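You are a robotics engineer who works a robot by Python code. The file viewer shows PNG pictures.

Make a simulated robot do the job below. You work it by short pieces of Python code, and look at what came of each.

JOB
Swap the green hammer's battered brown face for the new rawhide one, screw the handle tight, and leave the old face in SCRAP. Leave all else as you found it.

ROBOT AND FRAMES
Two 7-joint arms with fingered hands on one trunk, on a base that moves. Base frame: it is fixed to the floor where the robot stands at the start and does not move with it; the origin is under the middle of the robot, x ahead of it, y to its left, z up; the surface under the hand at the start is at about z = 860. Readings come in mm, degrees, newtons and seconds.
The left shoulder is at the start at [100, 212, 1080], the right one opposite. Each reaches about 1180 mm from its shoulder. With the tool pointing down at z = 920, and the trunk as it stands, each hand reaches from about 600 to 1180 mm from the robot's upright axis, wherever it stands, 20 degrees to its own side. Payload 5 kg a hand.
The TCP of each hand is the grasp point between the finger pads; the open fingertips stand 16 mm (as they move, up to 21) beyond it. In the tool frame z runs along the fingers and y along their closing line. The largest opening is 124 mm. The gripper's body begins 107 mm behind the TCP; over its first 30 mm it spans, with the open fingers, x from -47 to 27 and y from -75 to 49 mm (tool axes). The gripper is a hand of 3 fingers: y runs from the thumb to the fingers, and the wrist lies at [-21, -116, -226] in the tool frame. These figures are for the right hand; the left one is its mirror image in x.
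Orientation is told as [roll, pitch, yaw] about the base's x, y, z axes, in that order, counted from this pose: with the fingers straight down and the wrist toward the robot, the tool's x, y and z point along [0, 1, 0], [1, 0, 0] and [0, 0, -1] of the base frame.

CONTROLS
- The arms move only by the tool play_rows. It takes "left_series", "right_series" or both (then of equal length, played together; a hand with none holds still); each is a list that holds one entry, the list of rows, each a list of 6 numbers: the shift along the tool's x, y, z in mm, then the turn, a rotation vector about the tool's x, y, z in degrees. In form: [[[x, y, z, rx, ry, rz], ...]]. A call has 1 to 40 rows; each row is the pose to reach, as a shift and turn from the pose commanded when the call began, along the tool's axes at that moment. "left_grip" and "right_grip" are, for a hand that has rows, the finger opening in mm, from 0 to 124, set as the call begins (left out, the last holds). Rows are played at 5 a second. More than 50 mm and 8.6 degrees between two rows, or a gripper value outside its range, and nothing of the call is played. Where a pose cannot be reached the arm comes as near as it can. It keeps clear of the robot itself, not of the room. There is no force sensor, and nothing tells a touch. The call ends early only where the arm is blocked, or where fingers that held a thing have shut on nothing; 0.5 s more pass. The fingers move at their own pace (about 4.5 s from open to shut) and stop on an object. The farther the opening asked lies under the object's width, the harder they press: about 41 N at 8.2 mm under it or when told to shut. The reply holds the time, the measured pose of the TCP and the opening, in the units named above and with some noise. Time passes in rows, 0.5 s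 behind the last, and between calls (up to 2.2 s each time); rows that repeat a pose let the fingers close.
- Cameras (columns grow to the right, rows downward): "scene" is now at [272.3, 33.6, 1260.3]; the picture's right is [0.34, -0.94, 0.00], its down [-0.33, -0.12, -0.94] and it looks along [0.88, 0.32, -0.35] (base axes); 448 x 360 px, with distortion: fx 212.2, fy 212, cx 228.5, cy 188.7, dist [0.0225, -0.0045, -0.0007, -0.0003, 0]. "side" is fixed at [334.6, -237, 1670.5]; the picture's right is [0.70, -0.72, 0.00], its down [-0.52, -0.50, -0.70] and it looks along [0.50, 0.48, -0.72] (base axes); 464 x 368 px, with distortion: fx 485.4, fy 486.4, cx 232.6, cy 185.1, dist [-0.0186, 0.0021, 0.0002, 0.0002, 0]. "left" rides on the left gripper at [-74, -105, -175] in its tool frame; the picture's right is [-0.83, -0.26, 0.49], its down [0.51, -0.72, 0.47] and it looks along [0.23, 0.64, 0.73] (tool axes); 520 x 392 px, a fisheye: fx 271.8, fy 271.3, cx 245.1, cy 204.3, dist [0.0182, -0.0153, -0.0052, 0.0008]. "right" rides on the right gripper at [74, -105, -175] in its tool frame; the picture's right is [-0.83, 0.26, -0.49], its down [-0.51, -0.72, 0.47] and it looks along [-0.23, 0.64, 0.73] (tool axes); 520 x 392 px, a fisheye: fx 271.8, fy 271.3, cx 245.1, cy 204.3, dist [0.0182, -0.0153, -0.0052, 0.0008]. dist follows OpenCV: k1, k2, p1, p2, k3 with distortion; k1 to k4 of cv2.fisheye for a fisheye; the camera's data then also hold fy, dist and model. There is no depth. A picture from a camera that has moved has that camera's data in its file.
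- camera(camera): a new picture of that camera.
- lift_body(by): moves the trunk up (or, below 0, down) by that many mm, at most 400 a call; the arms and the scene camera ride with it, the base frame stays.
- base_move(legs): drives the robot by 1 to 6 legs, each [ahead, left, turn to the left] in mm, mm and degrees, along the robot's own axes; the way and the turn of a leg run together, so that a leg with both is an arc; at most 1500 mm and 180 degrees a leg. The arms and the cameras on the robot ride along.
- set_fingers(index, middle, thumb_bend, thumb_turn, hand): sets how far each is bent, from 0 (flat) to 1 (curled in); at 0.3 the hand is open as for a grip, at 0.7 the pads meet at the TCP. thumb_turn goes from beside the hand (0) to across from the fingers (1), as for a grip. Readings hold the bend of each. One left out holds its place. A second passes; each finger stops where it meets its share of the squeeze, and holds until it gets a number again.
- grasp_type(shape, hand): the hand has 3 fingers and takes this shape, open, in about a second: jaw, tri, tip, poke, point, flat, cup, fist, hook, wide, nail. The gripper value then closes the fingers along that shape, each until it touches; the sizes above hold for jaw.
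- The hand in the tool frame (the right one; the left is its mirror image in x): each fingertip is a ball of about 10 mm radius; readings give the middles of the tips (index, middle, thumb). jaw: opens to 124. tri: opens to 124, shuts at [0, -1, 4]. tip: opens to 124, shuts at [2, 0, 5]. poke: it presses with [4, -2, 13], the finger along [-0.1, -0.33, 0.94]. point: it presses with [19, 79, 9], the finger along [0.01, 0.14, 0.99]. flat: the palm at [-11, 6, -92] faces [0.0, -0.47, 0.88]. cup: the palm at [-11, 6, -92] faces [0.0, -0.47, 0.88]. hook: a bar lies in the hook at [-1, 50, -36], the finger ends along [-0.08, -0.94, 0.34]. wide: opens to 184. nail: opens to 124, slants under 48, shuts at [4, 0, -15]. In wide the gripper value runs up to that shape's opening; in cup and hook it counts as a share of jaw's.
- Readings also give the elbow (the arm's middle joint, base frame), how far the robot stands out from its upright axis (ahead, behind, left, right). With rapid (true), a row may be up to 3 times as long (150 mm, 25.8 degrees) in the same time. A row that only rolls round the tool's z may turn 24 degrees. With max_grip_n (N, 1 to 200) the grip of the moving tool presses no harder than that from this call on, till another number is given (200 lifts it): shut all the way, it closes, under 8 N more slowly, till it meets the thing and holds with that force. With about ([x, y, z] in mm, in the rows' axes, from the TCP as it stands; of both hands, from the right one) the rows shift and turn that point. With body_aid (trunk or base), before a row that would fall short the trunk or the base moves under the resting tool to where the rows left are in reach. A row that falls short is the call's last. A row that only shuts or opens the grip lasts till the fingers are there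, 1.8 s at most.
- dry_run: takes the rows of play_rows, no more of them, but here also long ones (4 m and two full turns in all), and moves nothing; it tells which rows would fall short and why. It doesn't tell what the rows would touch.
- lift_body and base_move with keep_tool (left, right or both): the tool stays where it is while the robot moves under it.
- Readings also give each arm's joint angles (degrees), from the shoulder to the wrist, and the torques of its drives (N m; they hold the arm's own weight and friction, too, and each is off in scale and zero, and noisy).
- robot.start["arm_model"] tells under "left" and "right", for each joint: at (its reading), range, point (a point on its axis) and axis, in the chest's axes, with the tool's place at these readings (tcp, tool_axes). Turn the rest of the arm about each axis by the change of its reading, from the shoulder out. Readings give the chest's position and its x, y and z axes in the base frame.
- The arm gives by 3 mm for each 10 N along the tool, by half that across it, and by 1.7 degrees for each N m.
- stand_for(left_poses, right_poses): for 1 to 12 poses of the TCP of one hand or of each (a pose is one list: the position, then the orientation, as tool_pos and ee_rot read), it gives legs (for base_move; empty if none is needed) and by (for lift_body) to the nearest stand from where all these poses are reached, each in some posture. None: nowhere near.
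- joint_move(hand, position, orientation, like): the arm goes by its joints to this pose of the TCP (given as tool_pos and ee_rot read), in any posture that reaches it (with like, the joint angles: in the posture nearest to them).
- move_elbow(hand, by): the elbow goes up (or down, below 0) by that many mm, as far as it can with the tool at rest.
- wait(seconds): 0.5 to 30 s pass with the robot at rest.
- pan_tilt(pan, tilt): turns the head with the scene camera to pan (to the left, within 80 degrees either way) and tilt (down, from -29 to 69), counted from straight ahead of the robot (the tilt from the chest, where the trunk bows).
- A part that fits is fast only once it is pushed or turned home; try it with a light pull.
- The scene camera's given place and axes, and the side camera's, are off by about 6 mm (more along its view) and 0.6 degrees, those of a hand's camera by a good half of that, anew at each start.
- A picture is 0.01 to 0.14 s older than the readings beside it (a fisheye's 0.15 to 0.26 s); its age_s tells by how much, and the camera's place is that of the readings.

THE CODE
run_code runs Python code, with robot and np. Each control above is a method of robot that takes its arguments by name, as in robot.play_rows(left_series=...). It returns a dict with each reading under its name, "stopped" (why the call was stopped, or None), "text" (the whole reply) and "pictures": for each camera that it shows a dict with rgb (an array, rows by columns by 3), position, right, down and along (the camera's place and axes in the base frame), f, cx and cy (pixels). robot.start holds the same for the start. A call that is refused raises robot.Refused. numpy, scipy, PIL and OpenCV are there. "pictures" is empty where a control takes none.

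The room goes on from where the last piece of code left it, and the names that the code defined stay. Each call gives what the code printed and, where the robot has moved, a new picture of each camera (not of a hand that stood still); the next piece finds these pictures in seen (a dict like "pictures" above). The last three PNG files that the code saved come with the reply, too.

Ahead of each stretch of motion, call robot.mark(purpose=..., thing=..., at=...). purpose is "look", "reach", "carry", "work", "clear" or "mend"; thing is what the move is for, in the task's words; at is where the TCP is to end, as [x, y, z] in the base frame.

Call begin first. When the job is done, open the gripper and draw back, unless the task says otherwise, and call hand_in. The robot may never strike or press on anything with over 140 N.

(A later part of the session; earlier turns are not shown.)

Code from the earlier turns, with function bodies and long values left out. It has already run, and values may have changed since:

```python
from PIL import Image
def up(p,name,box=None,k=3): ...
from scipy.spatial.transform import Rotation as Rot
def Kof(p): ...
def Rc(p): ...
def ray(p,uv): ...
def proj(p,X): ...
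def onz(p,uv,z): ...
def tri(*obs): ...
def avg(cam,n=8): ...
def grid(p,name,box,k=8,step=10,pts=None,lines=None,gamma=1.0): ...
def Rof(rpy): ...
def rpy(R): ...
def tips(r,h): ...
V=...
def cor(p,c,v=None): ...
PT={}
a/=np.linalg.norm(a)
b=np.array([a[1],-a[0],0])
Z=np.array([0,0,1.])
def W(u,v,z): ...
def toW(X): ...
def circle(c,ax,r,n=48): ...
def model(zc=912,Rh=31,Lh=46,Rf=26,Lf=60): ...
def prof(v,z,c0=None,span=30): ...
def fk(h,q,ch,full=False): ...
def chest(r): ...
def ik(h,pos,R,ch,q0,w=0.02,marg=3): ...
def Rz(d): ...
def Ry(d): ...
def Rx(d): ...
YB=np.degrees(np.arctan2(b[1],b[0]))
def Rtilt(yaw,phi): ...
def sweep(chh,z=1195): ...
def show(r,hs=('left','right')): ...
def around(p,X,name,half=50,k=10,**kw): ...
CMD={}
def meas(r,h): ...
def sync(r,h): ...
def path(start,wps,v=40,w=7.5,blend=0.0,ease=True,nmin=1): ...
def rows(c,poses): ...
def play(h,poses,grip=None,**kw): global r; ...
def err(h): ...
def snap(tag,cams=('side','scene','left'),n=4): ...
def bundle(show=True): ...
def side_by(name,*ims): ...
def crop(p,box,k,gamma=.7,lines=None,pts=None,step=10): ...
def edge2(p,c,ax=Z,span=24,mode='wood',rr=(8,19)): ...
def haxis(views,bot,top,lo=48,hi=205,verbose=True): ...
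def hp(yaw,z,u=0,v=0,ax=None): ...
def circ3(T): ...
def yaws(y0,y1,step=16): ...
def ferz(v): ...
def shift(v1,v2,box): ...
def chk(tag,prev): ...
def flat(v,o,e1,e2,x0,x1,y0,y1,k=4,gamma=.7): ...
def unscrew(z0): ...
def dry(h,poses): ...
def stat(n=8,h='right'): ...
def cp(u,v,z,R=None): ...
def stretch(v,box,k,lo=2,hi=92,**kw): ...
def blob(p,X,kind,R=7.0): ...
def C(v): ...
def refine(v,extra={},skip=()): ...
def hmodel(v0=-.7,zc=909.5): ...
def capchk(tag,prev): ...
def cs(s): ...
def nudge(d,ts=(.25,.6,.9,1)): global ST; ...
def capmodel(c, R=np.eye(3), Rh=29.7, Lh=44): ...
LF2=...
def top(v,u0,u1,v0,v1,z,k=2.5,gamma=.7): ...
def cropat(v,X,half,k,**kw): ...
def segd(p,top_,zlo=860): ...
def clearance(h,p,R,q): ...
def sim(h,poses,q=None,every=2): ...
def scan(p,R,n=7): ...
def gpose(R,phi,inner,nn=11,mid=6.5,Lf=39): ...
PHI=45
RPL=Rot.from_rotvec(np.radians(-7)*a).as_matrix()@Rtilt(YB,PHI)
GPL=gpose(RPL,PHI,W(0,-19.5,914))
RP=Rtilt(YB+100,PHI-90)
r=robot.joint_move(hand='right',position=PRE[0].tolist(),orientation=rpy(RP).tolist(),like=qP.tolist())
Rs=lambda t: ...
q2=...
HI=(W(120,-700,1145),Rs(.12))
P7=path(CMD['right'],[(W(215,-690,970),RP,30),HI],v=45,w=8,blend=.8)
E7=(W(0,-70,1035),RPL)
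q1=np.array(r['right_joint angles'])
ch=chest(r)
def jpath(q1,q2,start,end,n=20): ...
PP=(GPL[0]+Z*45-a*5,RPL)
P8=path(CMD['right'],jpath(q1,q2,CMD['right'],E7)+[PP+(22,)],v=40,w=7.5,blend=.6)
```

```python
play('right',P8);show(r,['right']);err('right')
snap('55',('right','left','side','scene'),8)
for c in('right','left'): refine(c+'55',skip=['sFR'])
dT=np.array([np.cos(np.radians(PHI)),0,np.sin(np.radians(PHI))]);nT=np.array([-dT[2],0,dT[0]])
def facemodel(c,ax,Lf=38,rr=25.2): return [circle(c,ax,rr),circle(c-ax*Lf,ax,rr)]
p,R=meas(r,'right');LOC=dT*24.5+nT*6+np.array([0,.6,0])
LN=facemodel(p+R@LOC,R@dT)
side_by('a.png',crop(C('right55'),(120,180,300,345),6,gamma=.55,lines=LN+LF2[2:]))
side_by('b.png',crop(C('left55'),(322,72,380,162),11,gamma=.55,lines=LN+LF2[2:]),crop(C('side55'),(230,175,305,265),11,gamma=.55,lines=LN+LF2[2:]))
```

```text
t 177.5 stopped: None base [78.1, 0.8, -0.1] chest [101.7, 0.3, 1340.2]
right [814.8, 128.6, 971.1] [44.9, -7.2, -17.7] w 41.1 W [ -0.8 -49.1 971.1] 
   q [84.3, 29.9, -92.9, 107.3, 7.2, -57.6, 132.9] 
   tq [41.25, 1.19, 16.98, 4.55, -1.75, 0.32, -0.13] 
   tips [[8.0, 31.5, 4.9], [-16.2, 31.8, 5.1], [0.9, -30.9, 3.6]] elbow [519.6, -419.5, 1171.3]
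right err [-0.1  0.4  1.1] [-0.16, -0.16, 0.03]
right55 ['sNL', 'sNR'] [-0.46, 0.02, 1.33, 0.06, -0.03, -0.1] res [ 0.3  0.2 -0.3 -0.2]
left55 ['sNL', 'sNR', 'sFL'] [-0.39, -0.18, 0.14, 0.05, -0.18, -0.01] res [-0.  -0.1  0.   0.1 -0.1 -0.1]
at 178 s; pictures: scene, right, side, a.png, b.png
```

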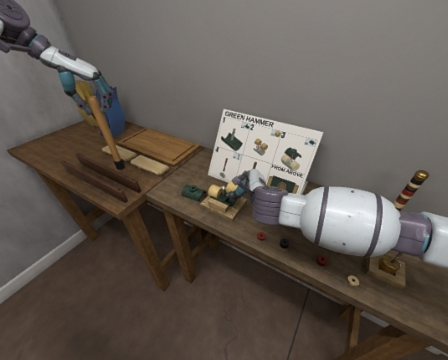

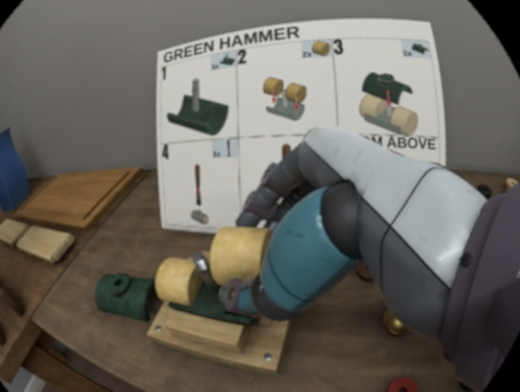

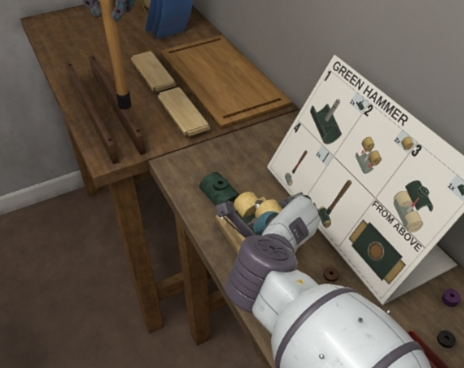

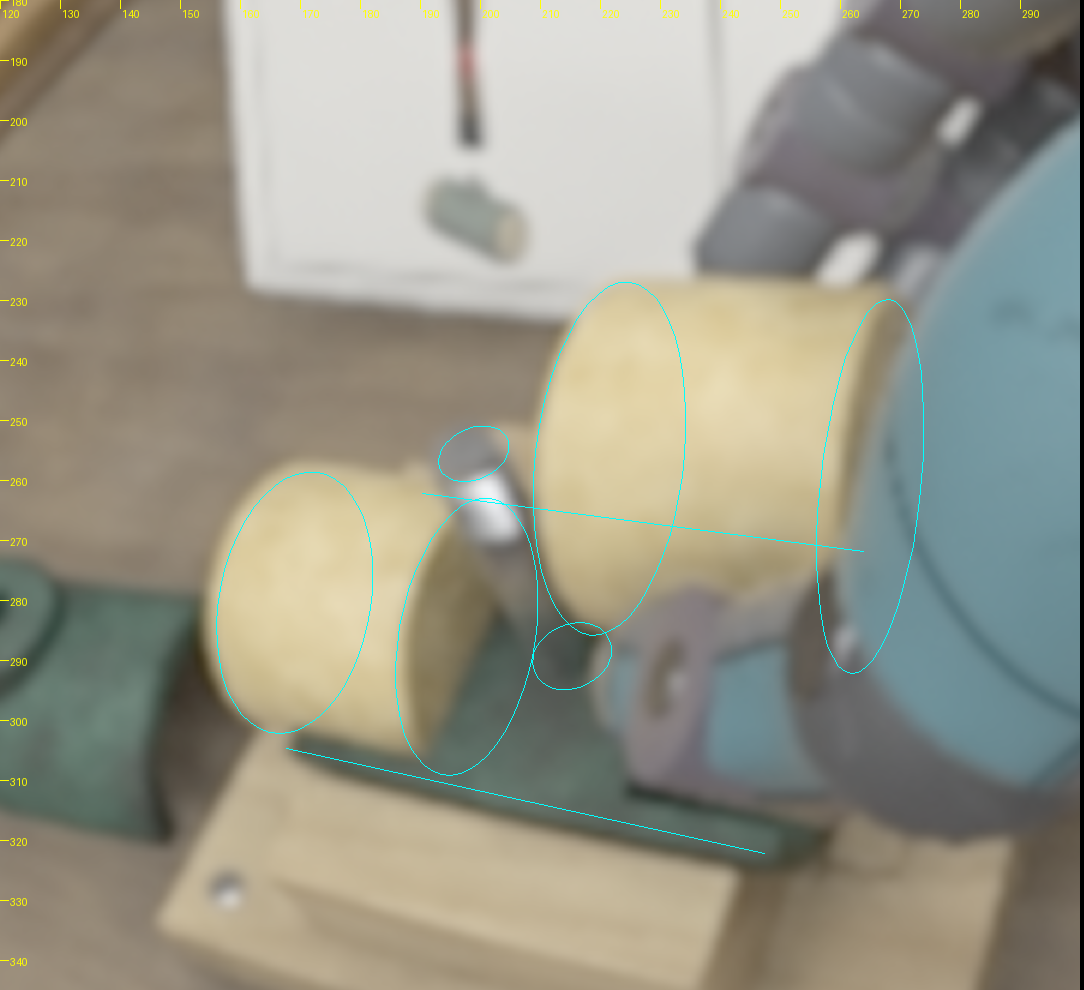

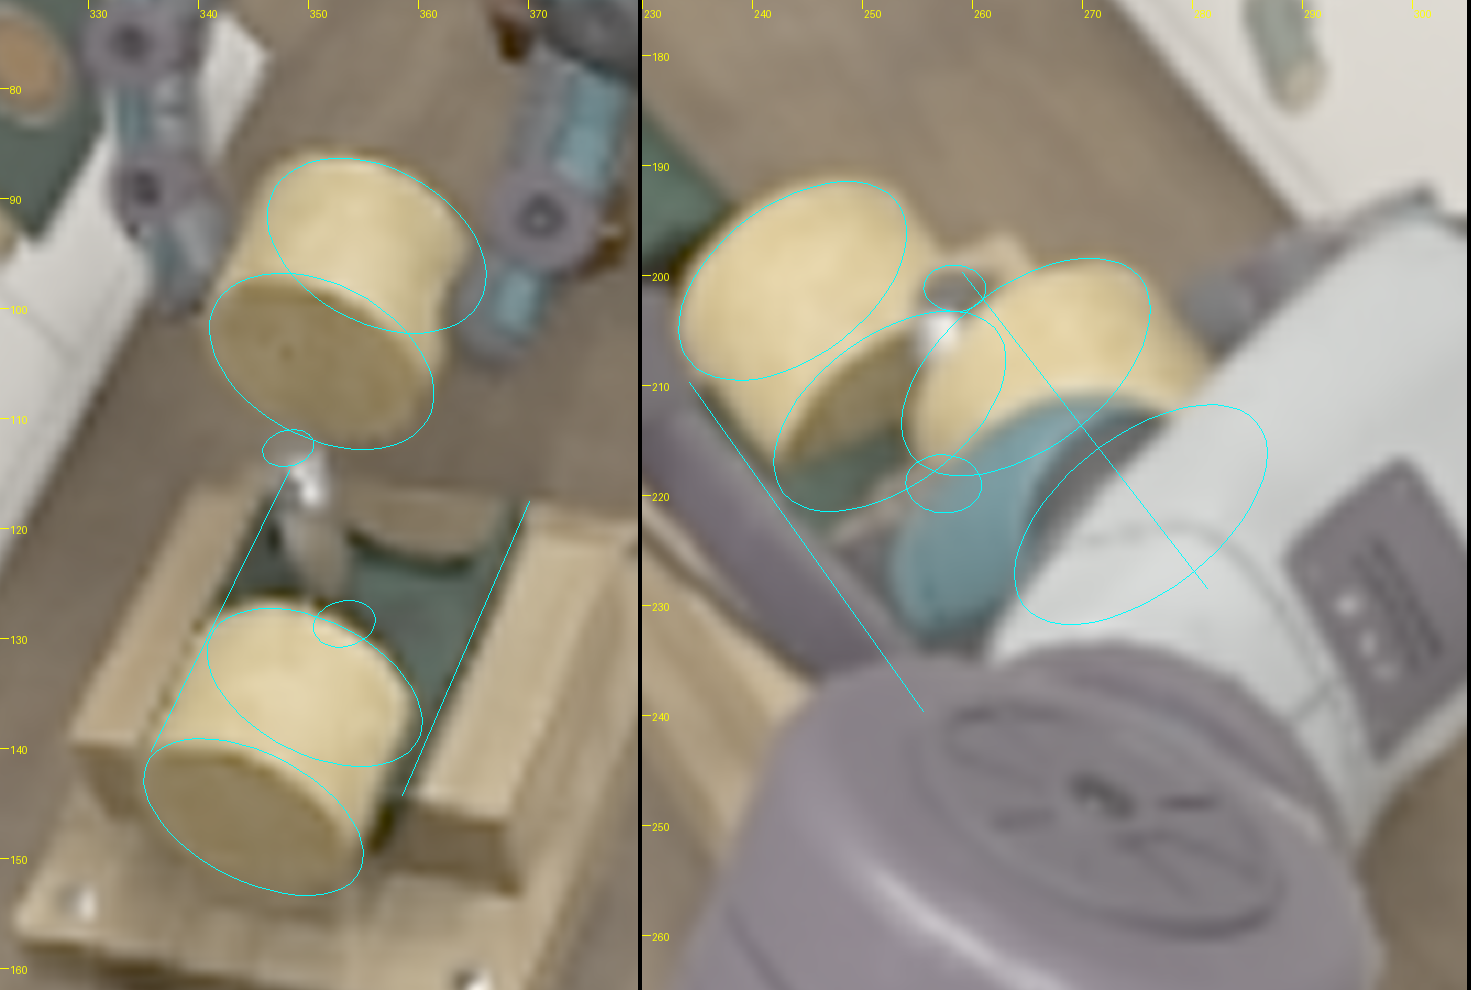

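```python
import inspect
snap('60',('side','scene','left','right'))
for c in ('side','scene','left','right'):
    try: refine(c+'60',skip=['sFR'])
    except Exception as e: print(c,e)
ims=[V[c+'60'][1]['rgb'].astype(np.uint8) for c in ('side','scene','left','right')]
import cv2
side_by('a.png',*[cv2.resize(i,None,fx=2,fy=2,interpolation=cv2.INTER_CUBIC) for i in ims[:2]])
side_by('b.png',*[cv2.resize(i,None,fx=2,fy=2,interpolation=cv2.INTER_CUBIC) for i in ims[2:]])
side_by('c.png',cropat('side60',W(0,-20,930),50,7),cropat('left60',W(0,-20,930),40,9),cropat('right60',W(0,-20,930),100,3.5) if False else cropat('right60',W(0,-20,930),90,4))
print(LOC,dT,nT)
```

```text
side60 no marks
scene60 ['sNL'] [0.22, -0.22, 0.05, 0.11, 0.12, 0.01] res [ 0.1 -0.1]
left60 ['sNL', 'sNR', 'sFL'] [-0.38, -0.19, 0.15, 0.06, -0.18, -0.01] res [-0.  -0.1  0.   0.2 -0.1 -0.1]
right60 ['sNL', 'sNR'] [-0.47, 0.02, 1.33, 0.06, -0.03, -0.1] res [ 0.3  0.2 -0.3 -0.2]
[13.1  0.6 21.6] [0.7 0.  0.7] [-0.7  0.   0.7]
at 178 s; pictures: a.png
```

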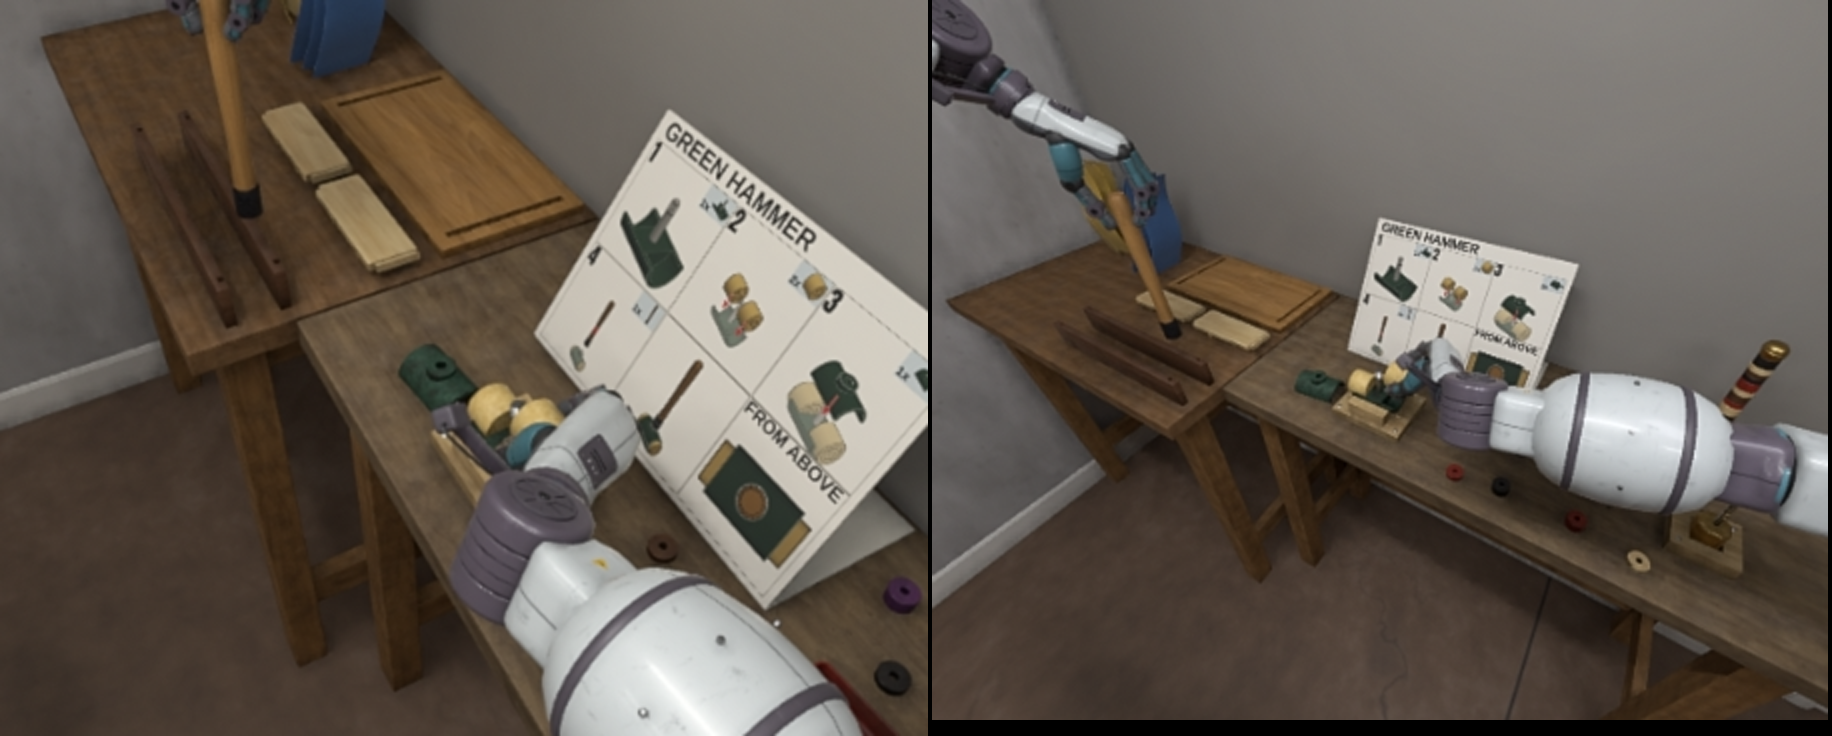

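```python
side_by('c.png',cropat('left60',W(0,-20,930),40,9),cropat('right60',W(0,-20,930),90,4))
Image.fromarray(ims[3]).save('b.png')
```

```text
at 178 s; pictures: c.png, b.png
```

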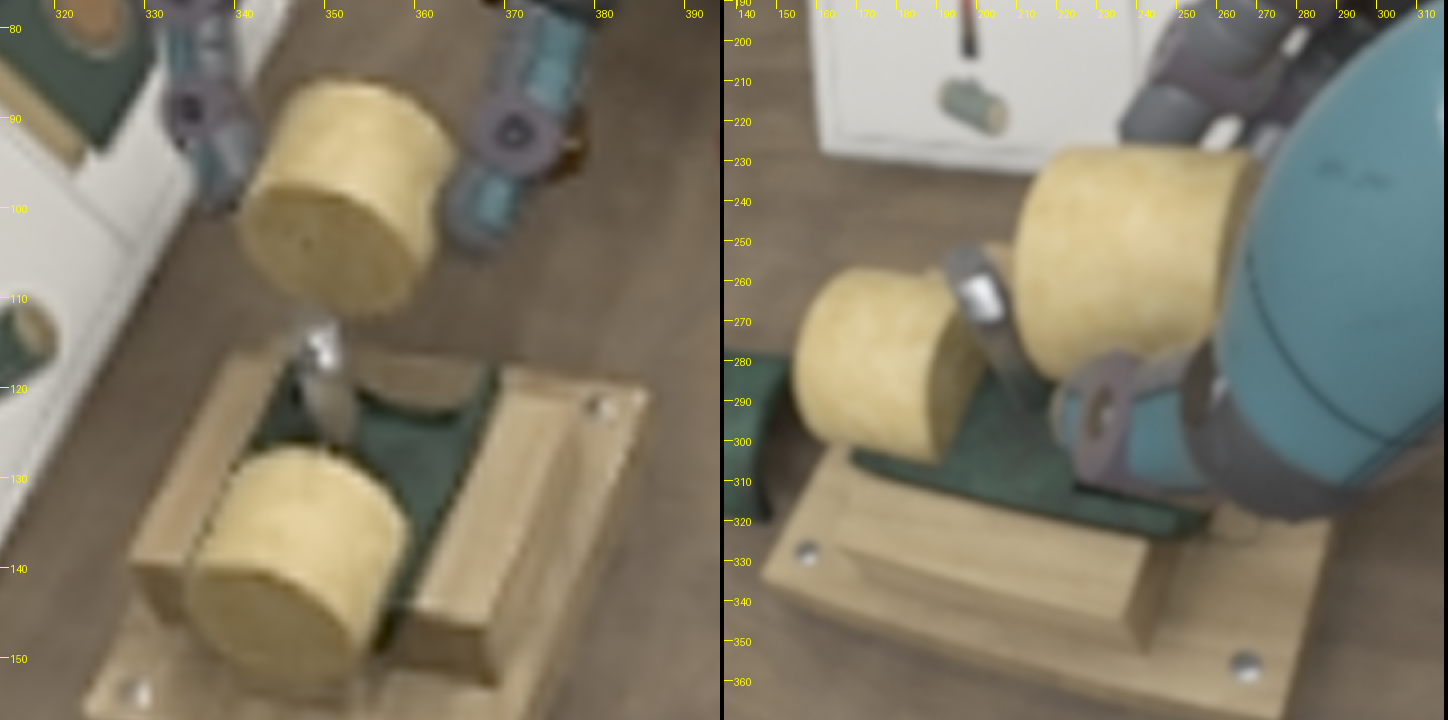

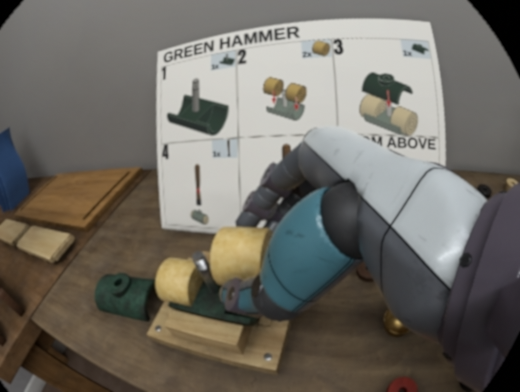

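```python
T=np.array(r['right_fingertips']);print(T,r['right_width'],np.round(RPL,3).tolist())
for t in T: print(toW(GPL[0]+RPL@t))
print('inner',toW(GPL[0]+RPL@LOC),'axis',np.round([RPL@dT@b,RPL@dT@a,RPL@dT@Z],3).tolist())
print(r['text'][:1500])
```

```text
[[  8.   31.5   4.9]
 [-16.2  31.8   5.1]
 [  0.9 -30.9   3.6]] 41.1 [[0.133, 0.945, 0.298], [0.7, -0.302, 0.647], [0.702, 0.122, -0.702]]
[ 30.5 -35.3 931. ]
[ 32.9 -52.3 913.9]
[-31.  -41.3 919.4]
inner [  0.8 -19.9 919.1] axis [-0.0, 1.0, 0.0]
time_s: 177.5
left_tool_pos: [826.7, 595.2, 1214.5]
left_ee_rot: [-0.2, 0.0, -55.2]
left_width: 22.7
left_shape: jaw
left_bend: [0.64, 0.63, 0.62, 1.0]
left_fingertips: [[-9.3, 20.9, 4.3], [14.9, 21.1, 4.3], [-1.2, -20.8, 2.7]]
left_joint angles: [126.7, 65.2, -108.3, 61.8, 129.7, -75.8, -62.4]
left_joint torques: [37.7, -13.5, 19.29, -0.27, 1.61, 0.58, 0.2]
left_elbow: [342.7, 633.1, 1401.9]
right_tool_pos: [814.8, 128.6, 971.1]
right_ee_rot: [44.9, -7.2, -17.7]
right_width: 41.1
right_shape: jaw
right_bend: [0.55, 0.56, 0.57, 1.0]
right_fingertips: [[8.0, 31.5, 4.9], [-16.2, 31.8, 5.1], [0.9, -30.9, 3.6]]
right_joint angles: [84.3, 29.9, -92.9, 107.3, 7.2, -57.6, 132.9]
right_joint torques: [41.25, 1.19, 16.98, 4.55, -1.75, 0.32, -0.13]
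right_elbow: [519.6, -419.5, 1171.3]
right joints allow a turn about the tool's z of: [110.0, -350.0]
trunk travel left (down, up): [-518.0, 45.0]
robot x, y, heading: [78.1, 0.8, -0.1]
stands out: [808.0, 260.0, 796.0, 492.0]
chest position: [101.7, 0.3, 1340.2]
chest axes: [[0.9591, -0.0005, -0.2831], [0.0005, 1.0, -0.0001], [0.2831, 0.0, 0.9591]]
head pan, tilt: [12.0, 42.0]
at 178 s; pictures: none, as the robot has not moved
```

```python
G1=(GPL[0]-b*.5-a*2.5+Z*10,RPL);G2=(GPL[0]-b*.5-a*.2+Z*.3,RPL)
robot.mark(purpose='carry',thing='new rawhide face',at=G2[0].tolist())
play('right',path(CMD['right'],[(G1[0],RPL,10),(G2[0],RPL,3.5)],blend=.6))
show(r,['right']);err('right')
snap('61',('left','right','side'))
for c in ('left','right'): refine(c+'61',skip=['sFR'])
p,R=CMD['right'];FM=facemodel(p+R@LOC,R@dT,39,24.5)
side_by('c.png',cropat('left61',W(0,-20,915),30,12),cropat('right61',W(0,-20,915),72,5))
side_by('d.png',cropat('left61',W(0,-20,915),30,12,lines=FM+hmodel()[:2]+hmodel()[5:]),cropat('right61',W(0,-20,915),72,5,lines=FM+hmodel()[:2]+hmodel()[5:]))
```

```text
t 179.5 stopped: None base [78.1, 0.7, -0.1] chest [101.9, -0.9, 1340.1]
right [816.8, 131.7, 927.2] [45.0, -7.4, -17.9] w 41.3 W [  0.1 -45.5 927.2] 
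   q [81.0, 28.6, -93.6, 103.8, 2.7, -55.7, 134.5] 
   tq [38.44, -1.82, 14.32, 6.19, -1.03, 0.71, -0.09] 
   tips [[8.0, 31.5, 4.9], [-16.2, 31.8, 5.1], [0.9, -30.9, 3.6]] elbow [513.7, -412.1, 1145.1]
right err [ 0.9 -1.2  1.9] [-0.12, -0.38, -0.16]
left61 ['sNL', 'sNR', 'sFL'] [-0.32, -0.18, 0.1, 0.05, -0.16, -0.14] res [ 0.1  0.1 -0.2 -0.1  0.   0. ]
right61 ['sNL', 'sNR'] [-0.3, -0.09, 0.46, -0.0, -0.08, -0.11] res [ 0.   0.2 -0.1 -0.2]
at 180 s; pictures: scene, right, side, c.png, d.png
```

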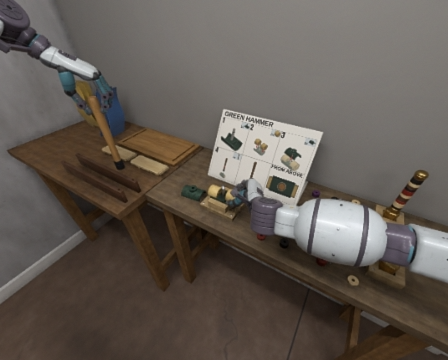

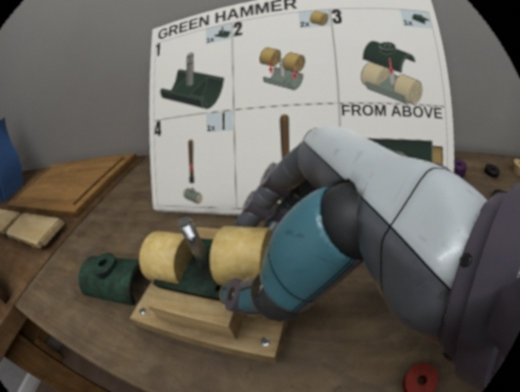

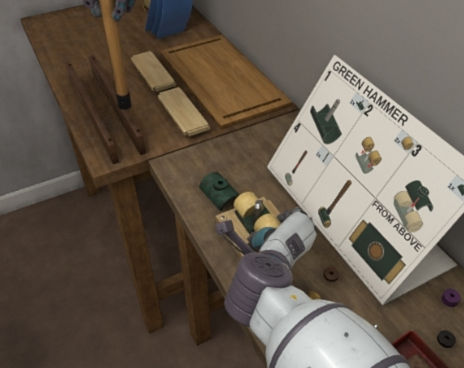

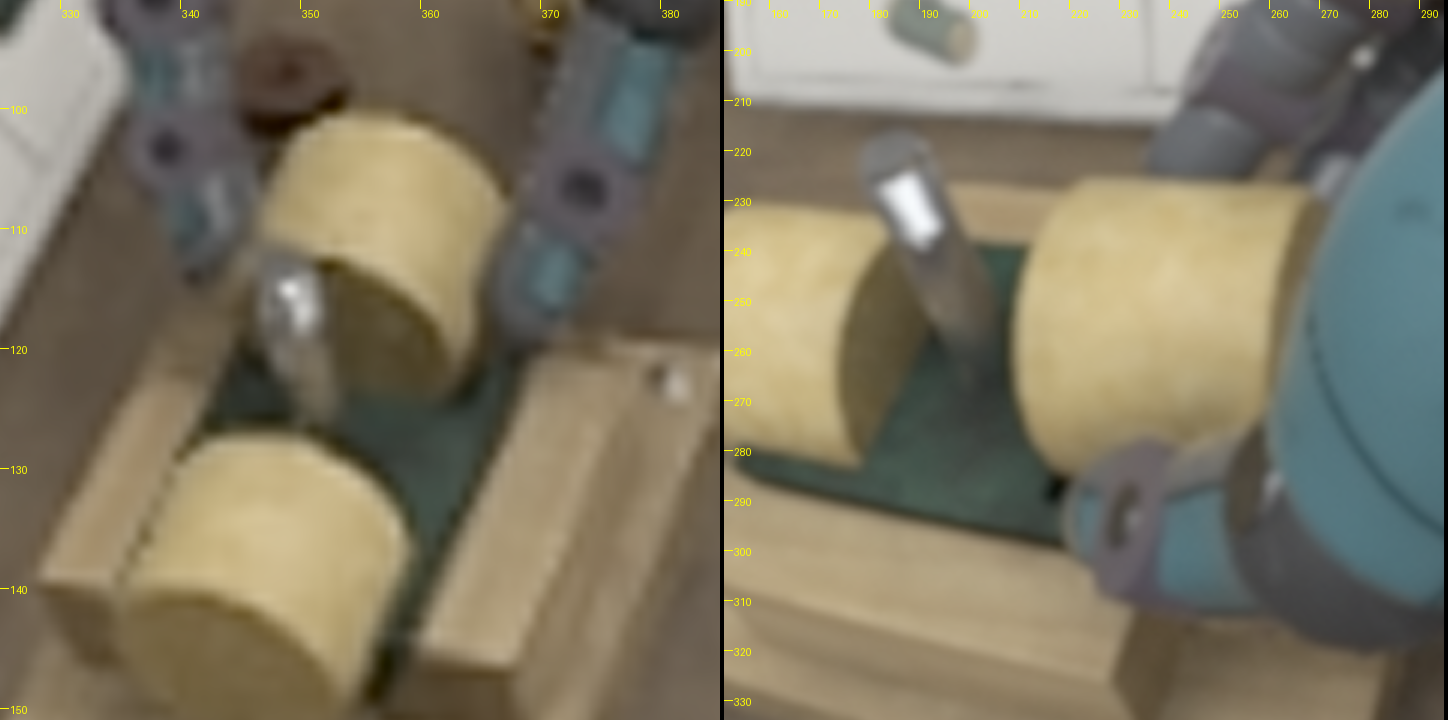

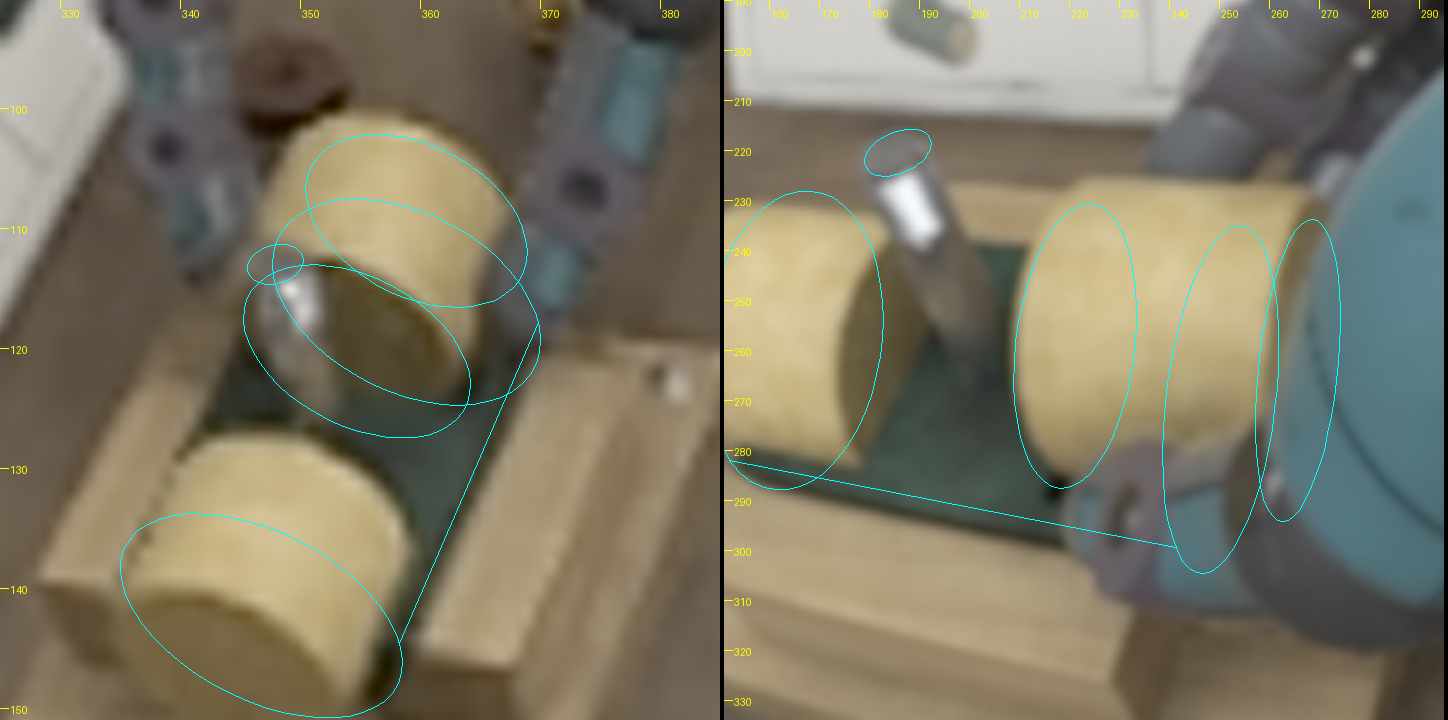

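```python
SM=[circle(W(0,-.7,963),Z,5.5),circle(W(0,-.7,909.5),Z,5.5),[W(-29.7,43.3,909.5),W(-29.7,-44.7,909.5)],[W(29.7,43.3,909.5),W(29.7,-44.7,909.5)],[W(-25,-19.5,909.5),W(25,-19.5,909.5)]]
side_by('c.png',*[cropat(v,W(0,-10,925),25,10,lines=SM) for v in('left49','left60','left61')])
side_by('d.png',*[cropat(v,W(0,-10,925),60,6,lines=SM,gamma=.5) for v in('right60','right61')])
```

```text
at 180 s; pictures: c.png, d.png
```

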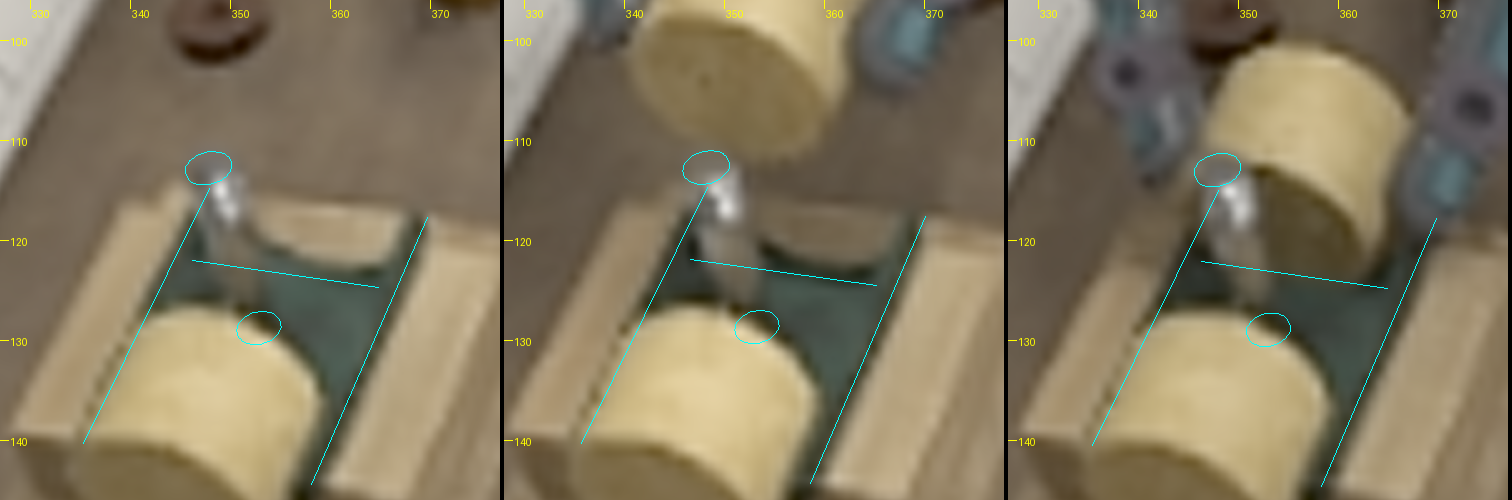

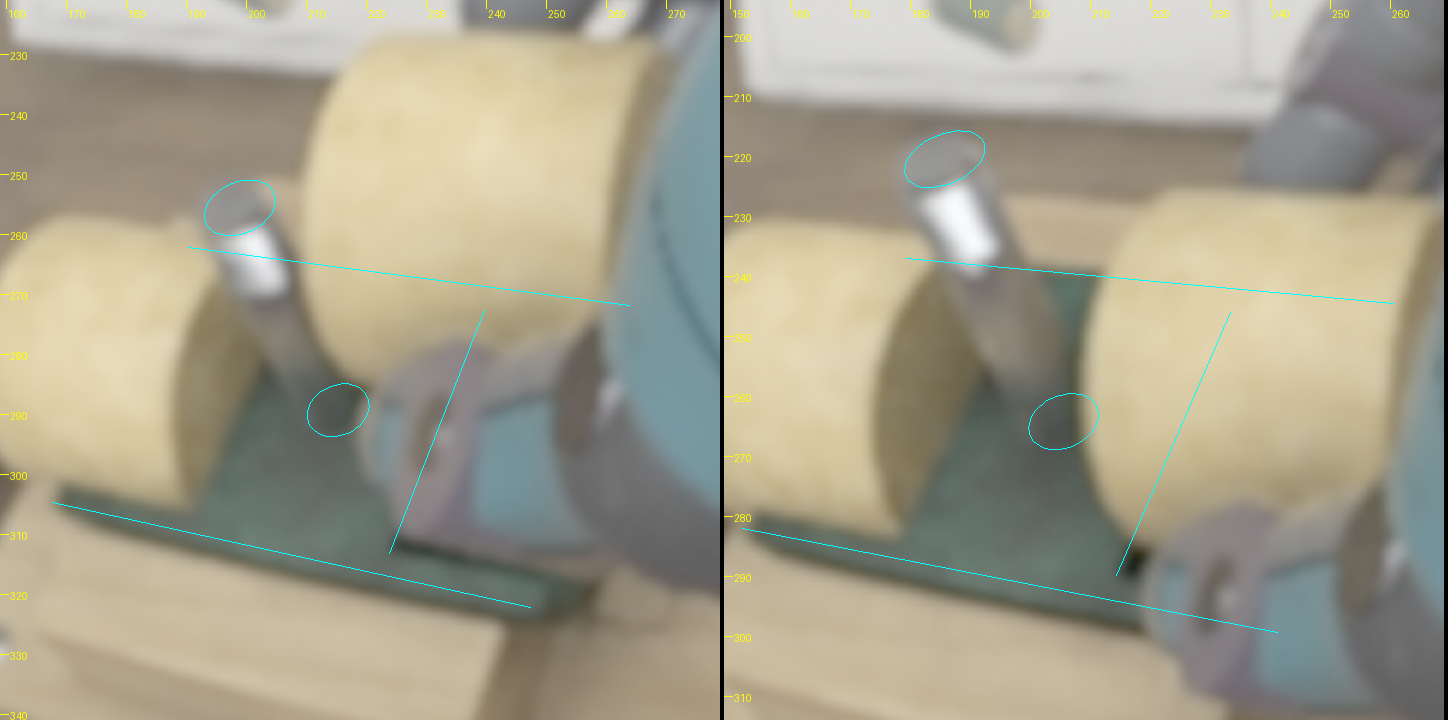

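```python
G3=(G2[0]+a*.4+Z*.8,RPL)
robot.mark(purpose='clear',thing='new rawhide face',at=G3[0].tolist())
play('right',[G3],grip=54)
show(r,['right']);err('right')
snap('62',('left','right','side','scene'))
for c in ('left','right'): refine(c+'62',skip=['sFR'])
FM=facemodel(W(0,-19.7,909.5),a,38,25)+facemodel(W(0,18.3,909.5),-a,38,25)
side_by('c.png',cropat('left62',W(0,-10,915),30,12),cropat('right62',W(0,-10,915),72,5))
side_by('d.png',cropat('left62',W(0,-10,915),30,12,lines=FM),cropat('right62',W(0,-10,915),72,5,lines=FM))
```

```text
t 180.8 stopped: None base [78.1, 0.8, -0.1] chest [102.0, -0.0, 1340.1]
right [816.3, 134.3, 926.3] [44.9, -7.2, -17.7] w 54.7 W [ -1.1 -43.2 926.3] 
   q [81.0, 28.6, -93.6, 103.8, 3.1, -55.5, 134.4] 
   tq [39.04, 0.86, 14.41, 5.2, -1.17, 0.24, -0.21] 
   tips [[7.7, 37.0, 5.2], [-15.1, 38.1, 5.1], [0.1, -39.0, 4.1]] elbow [516.9, -409.0, 1143.1]
right err [0.2 1.  0.2] [-0.16, -0.16, 0.03]
left62 ['sNL', 'sNR', 'sFL'] [-0.43, -0.16, 0.25, 0.05, -0.21, -0.01] res [-0.1 -0.  -0.   0.1  0.  -0.1]
right62 ['sNL', 'sNR'] [-0.25, 0.42, 1.95, -0.02, 0.04, -0.23] res [ 0.3  0.4 -0.3 -0.3]
at 181 s; pictures: scene, right, side, c.png, d.png
```

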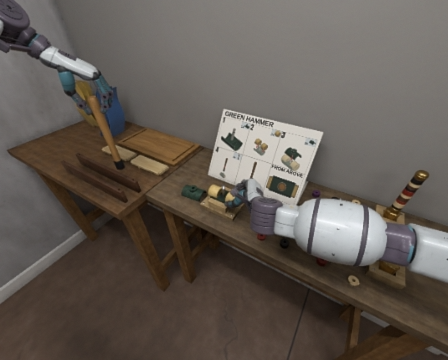

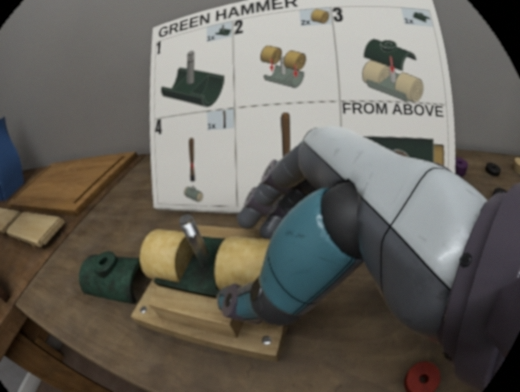

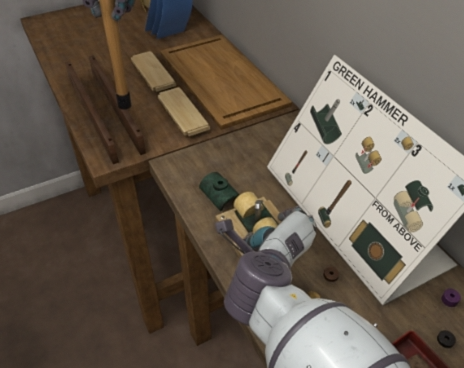

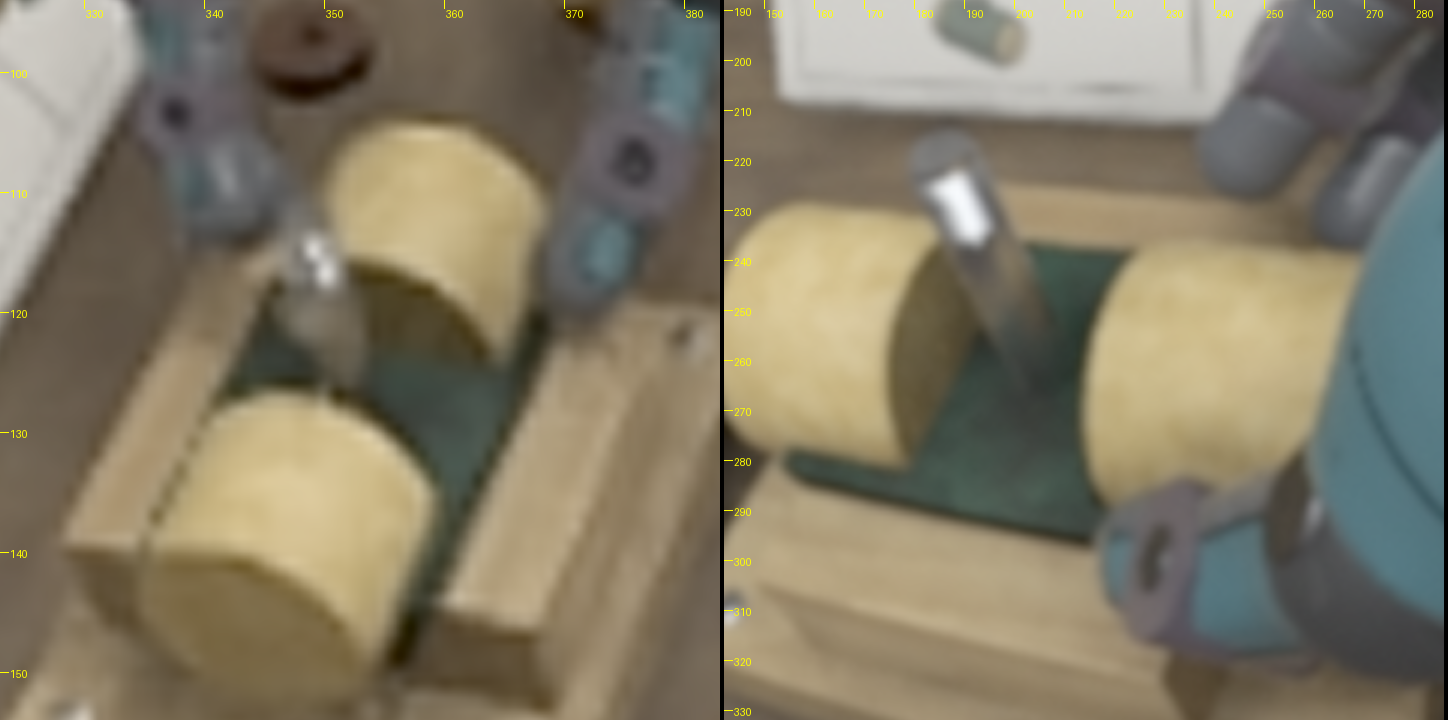

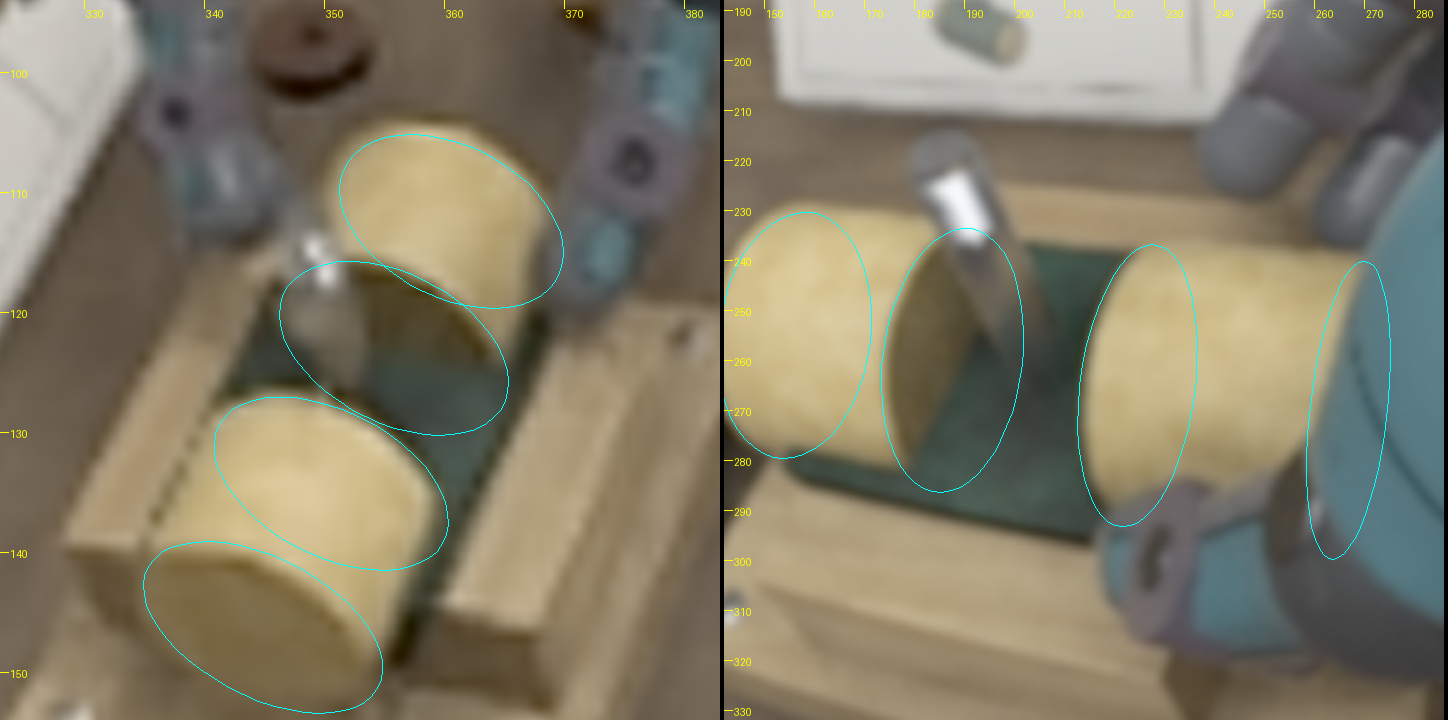

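```python
CM=capmodel(W(-14,144,860),Rz(7.5))
vs=['left62','right62','side62','right45','right55','right44']
ims=[]
for v in vs:
    p=C(v);s=np.linalg.norm(proj(p,W(-14,144+60,880))-proj(p,W(-14,144-60,880)))/2;s=max(s,np.linalg.norm(proj(p,W(-14+60,144,880))-proj(p,W(-14-60,144,880)))/2);hf=int(s)+2
    ims.append(cropat(v,W(-14,144,878),hf,int(280/hf),lines=CM,gamma=.5))
side_by('c.png',*ims[:3]);side_by('d.png',*ims[3:])
side_by('e.png',*[cropat(v,W(0,-10,915),30,10) for v in('left45','left62')])
```

```text
at 181 s; pictures: c.png, d.png, e.png
```

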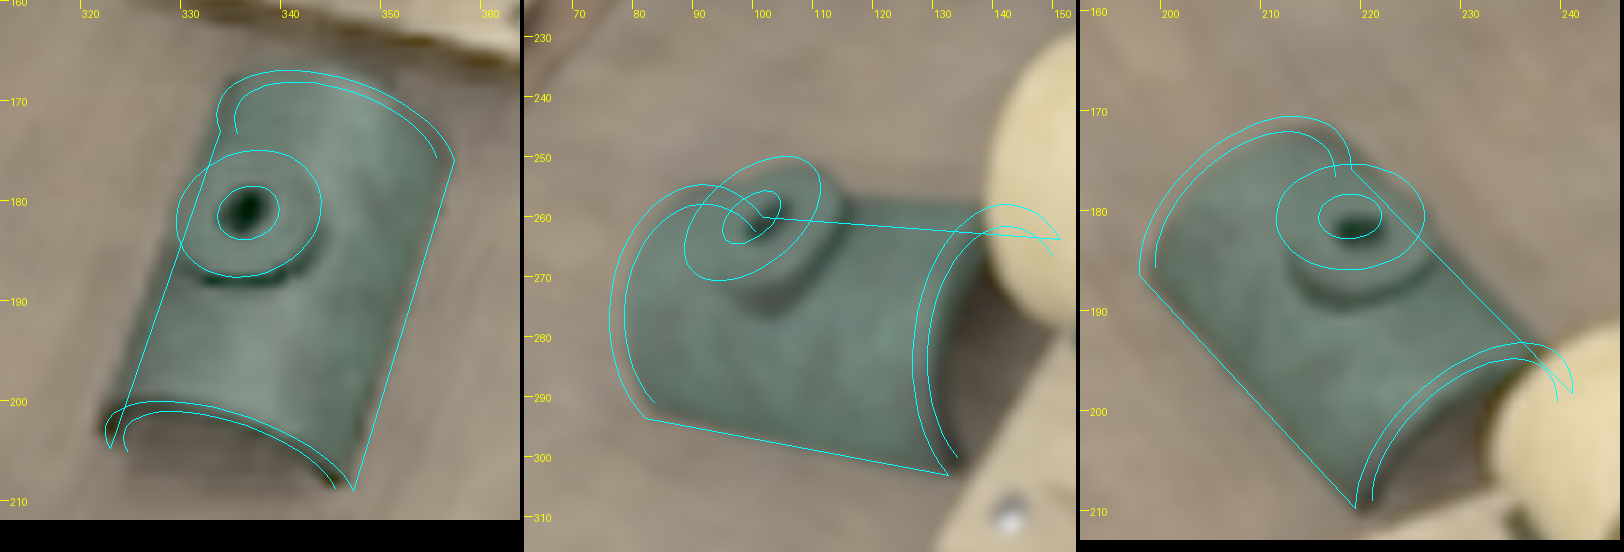

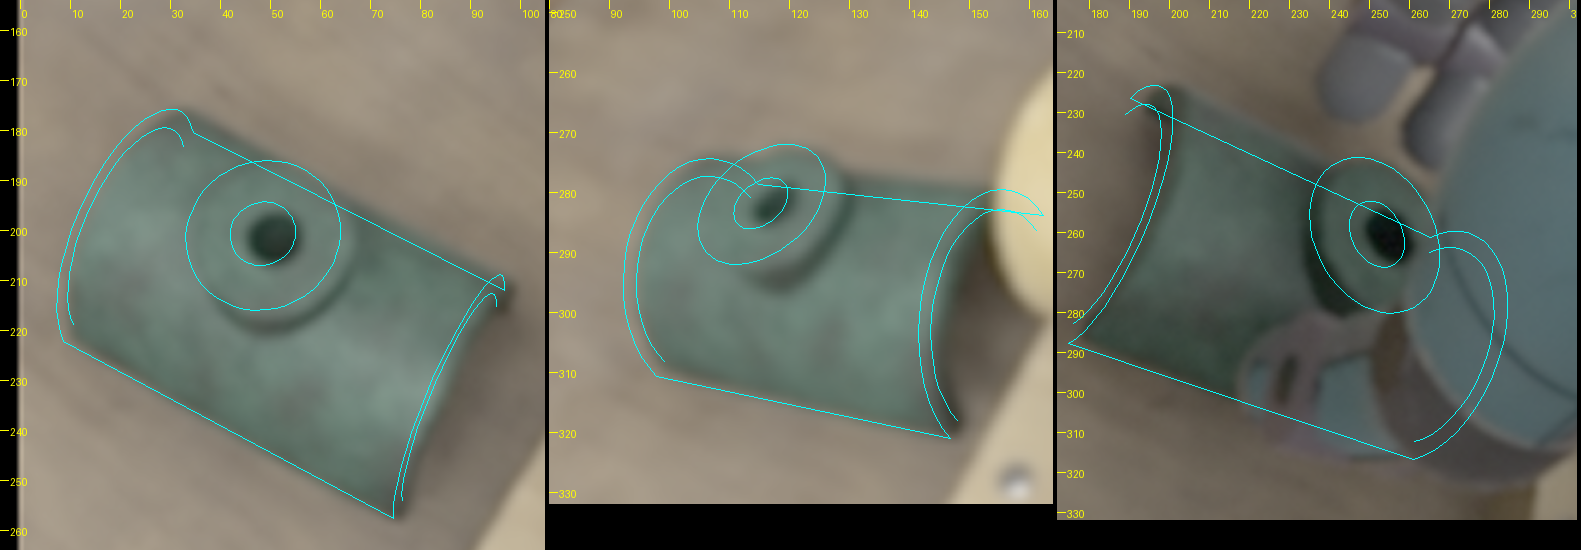

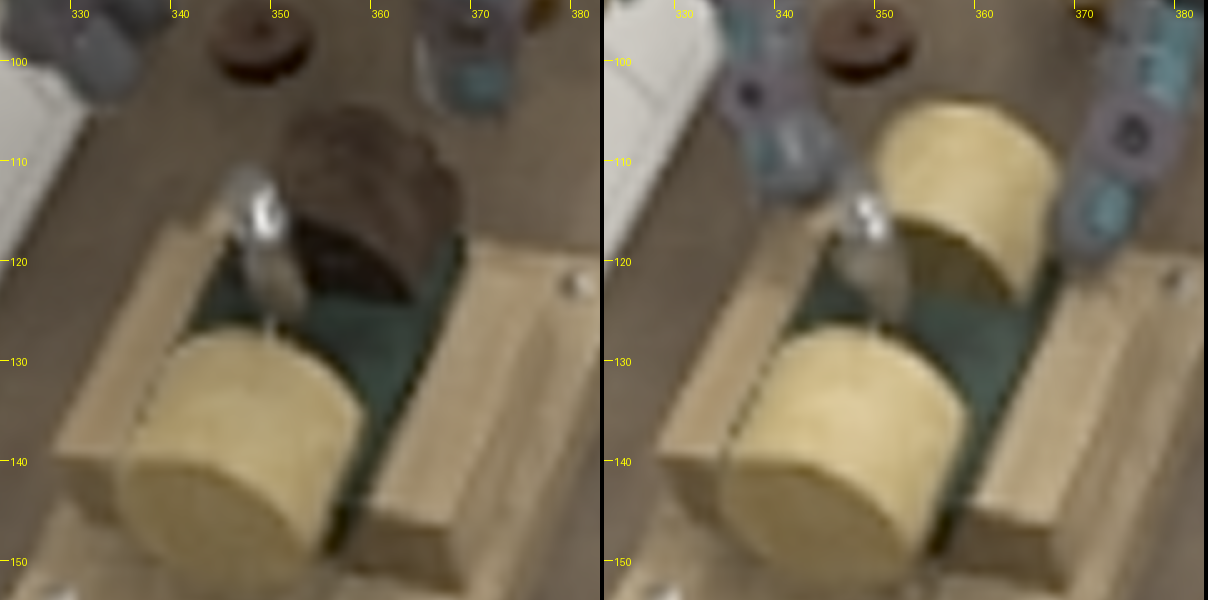

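```python
print({k:toW(v).round(1).tolist() for k,v in PT.items()})
CC=W(-13.5,143,860);CY=7.5
def endR(yaw,pitch=0): return Rof([0,0,YB+90+yaw])@Rx(pitch)
RE=endR(CY,1.0);print(np.round([[RE[:,i]@x for x in(b,a,Z)] for i in range(3)],3).tolist())
side_by('c.png',*[top(v,-80,80,40,200,880,k=4) for v in('left62','right55','side49')])
```

```text
{'FR': [60.0, -75.0, 875.6], 'Lix': [-165.5, 296.4, 1075.4], 'Lth': [-305.4, 259.7, 1076.5], 'NL': [-59.8, 74.9, 875.6], 'NR': [-59.8, -74.9, 875.5], 'Rix': [20.2, -394.6, 1072.3], 'Rmi': [29.3, -417.5, 1070.7], 'Rth': [-113.1, -447.1, 1073.7], 'bFRo': [50.6, -42.8, 907.6], 'bNLo': [-51.3, 39.6, 901.7], 'bNRo': [-51.2, -40.1, 902.2], 'blk1': [-57.7, -275.5, 876.0], 'circ': [154.3, -180.4, 918.2], 'cr': [-76.4, -491.1, 869.4], 'pur': [242.5, -307.3, 875.5], 'red1': [-68.0, -196.0, 868.3], 'red2': [-58.9, -398.0, 877.2], 'rodtop': [4.9, -565.1, 1074.5], 'sFR': [47.8, -64.2, 876.6], 'sNL': [-48.2, 63.9, 876.3], 'sNR': [-48.6, -64.0, 876.5], 'shB': [312.0, -258.5, 863.0], 'shL': [125.1, 166.1, 860.8], 'shR': [122.7, -256.6, 860.3], 'top': [-0.2, 0.3, 1217.7], 'w1': [77.1, -156.4, 868.1], 'w2': [41.1, -278.7, 876.0], 'FL': [61.3, 74.8, 875.6], 'Lix4': [-38.0, -14.5, 1247.4], 'Lmi4': [-23.8, -32.9, 1247.6], 'Lth4': [33.4, 29.5, 1248.6], 'sFL': [47.7, 63.9, 876.6]}
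[[-0.991, -0.131, 0.0], [-0.131, 0.991, -0.017], [0.002, -0.017, -1.0]]
at 181 s; pictures: c.png
```

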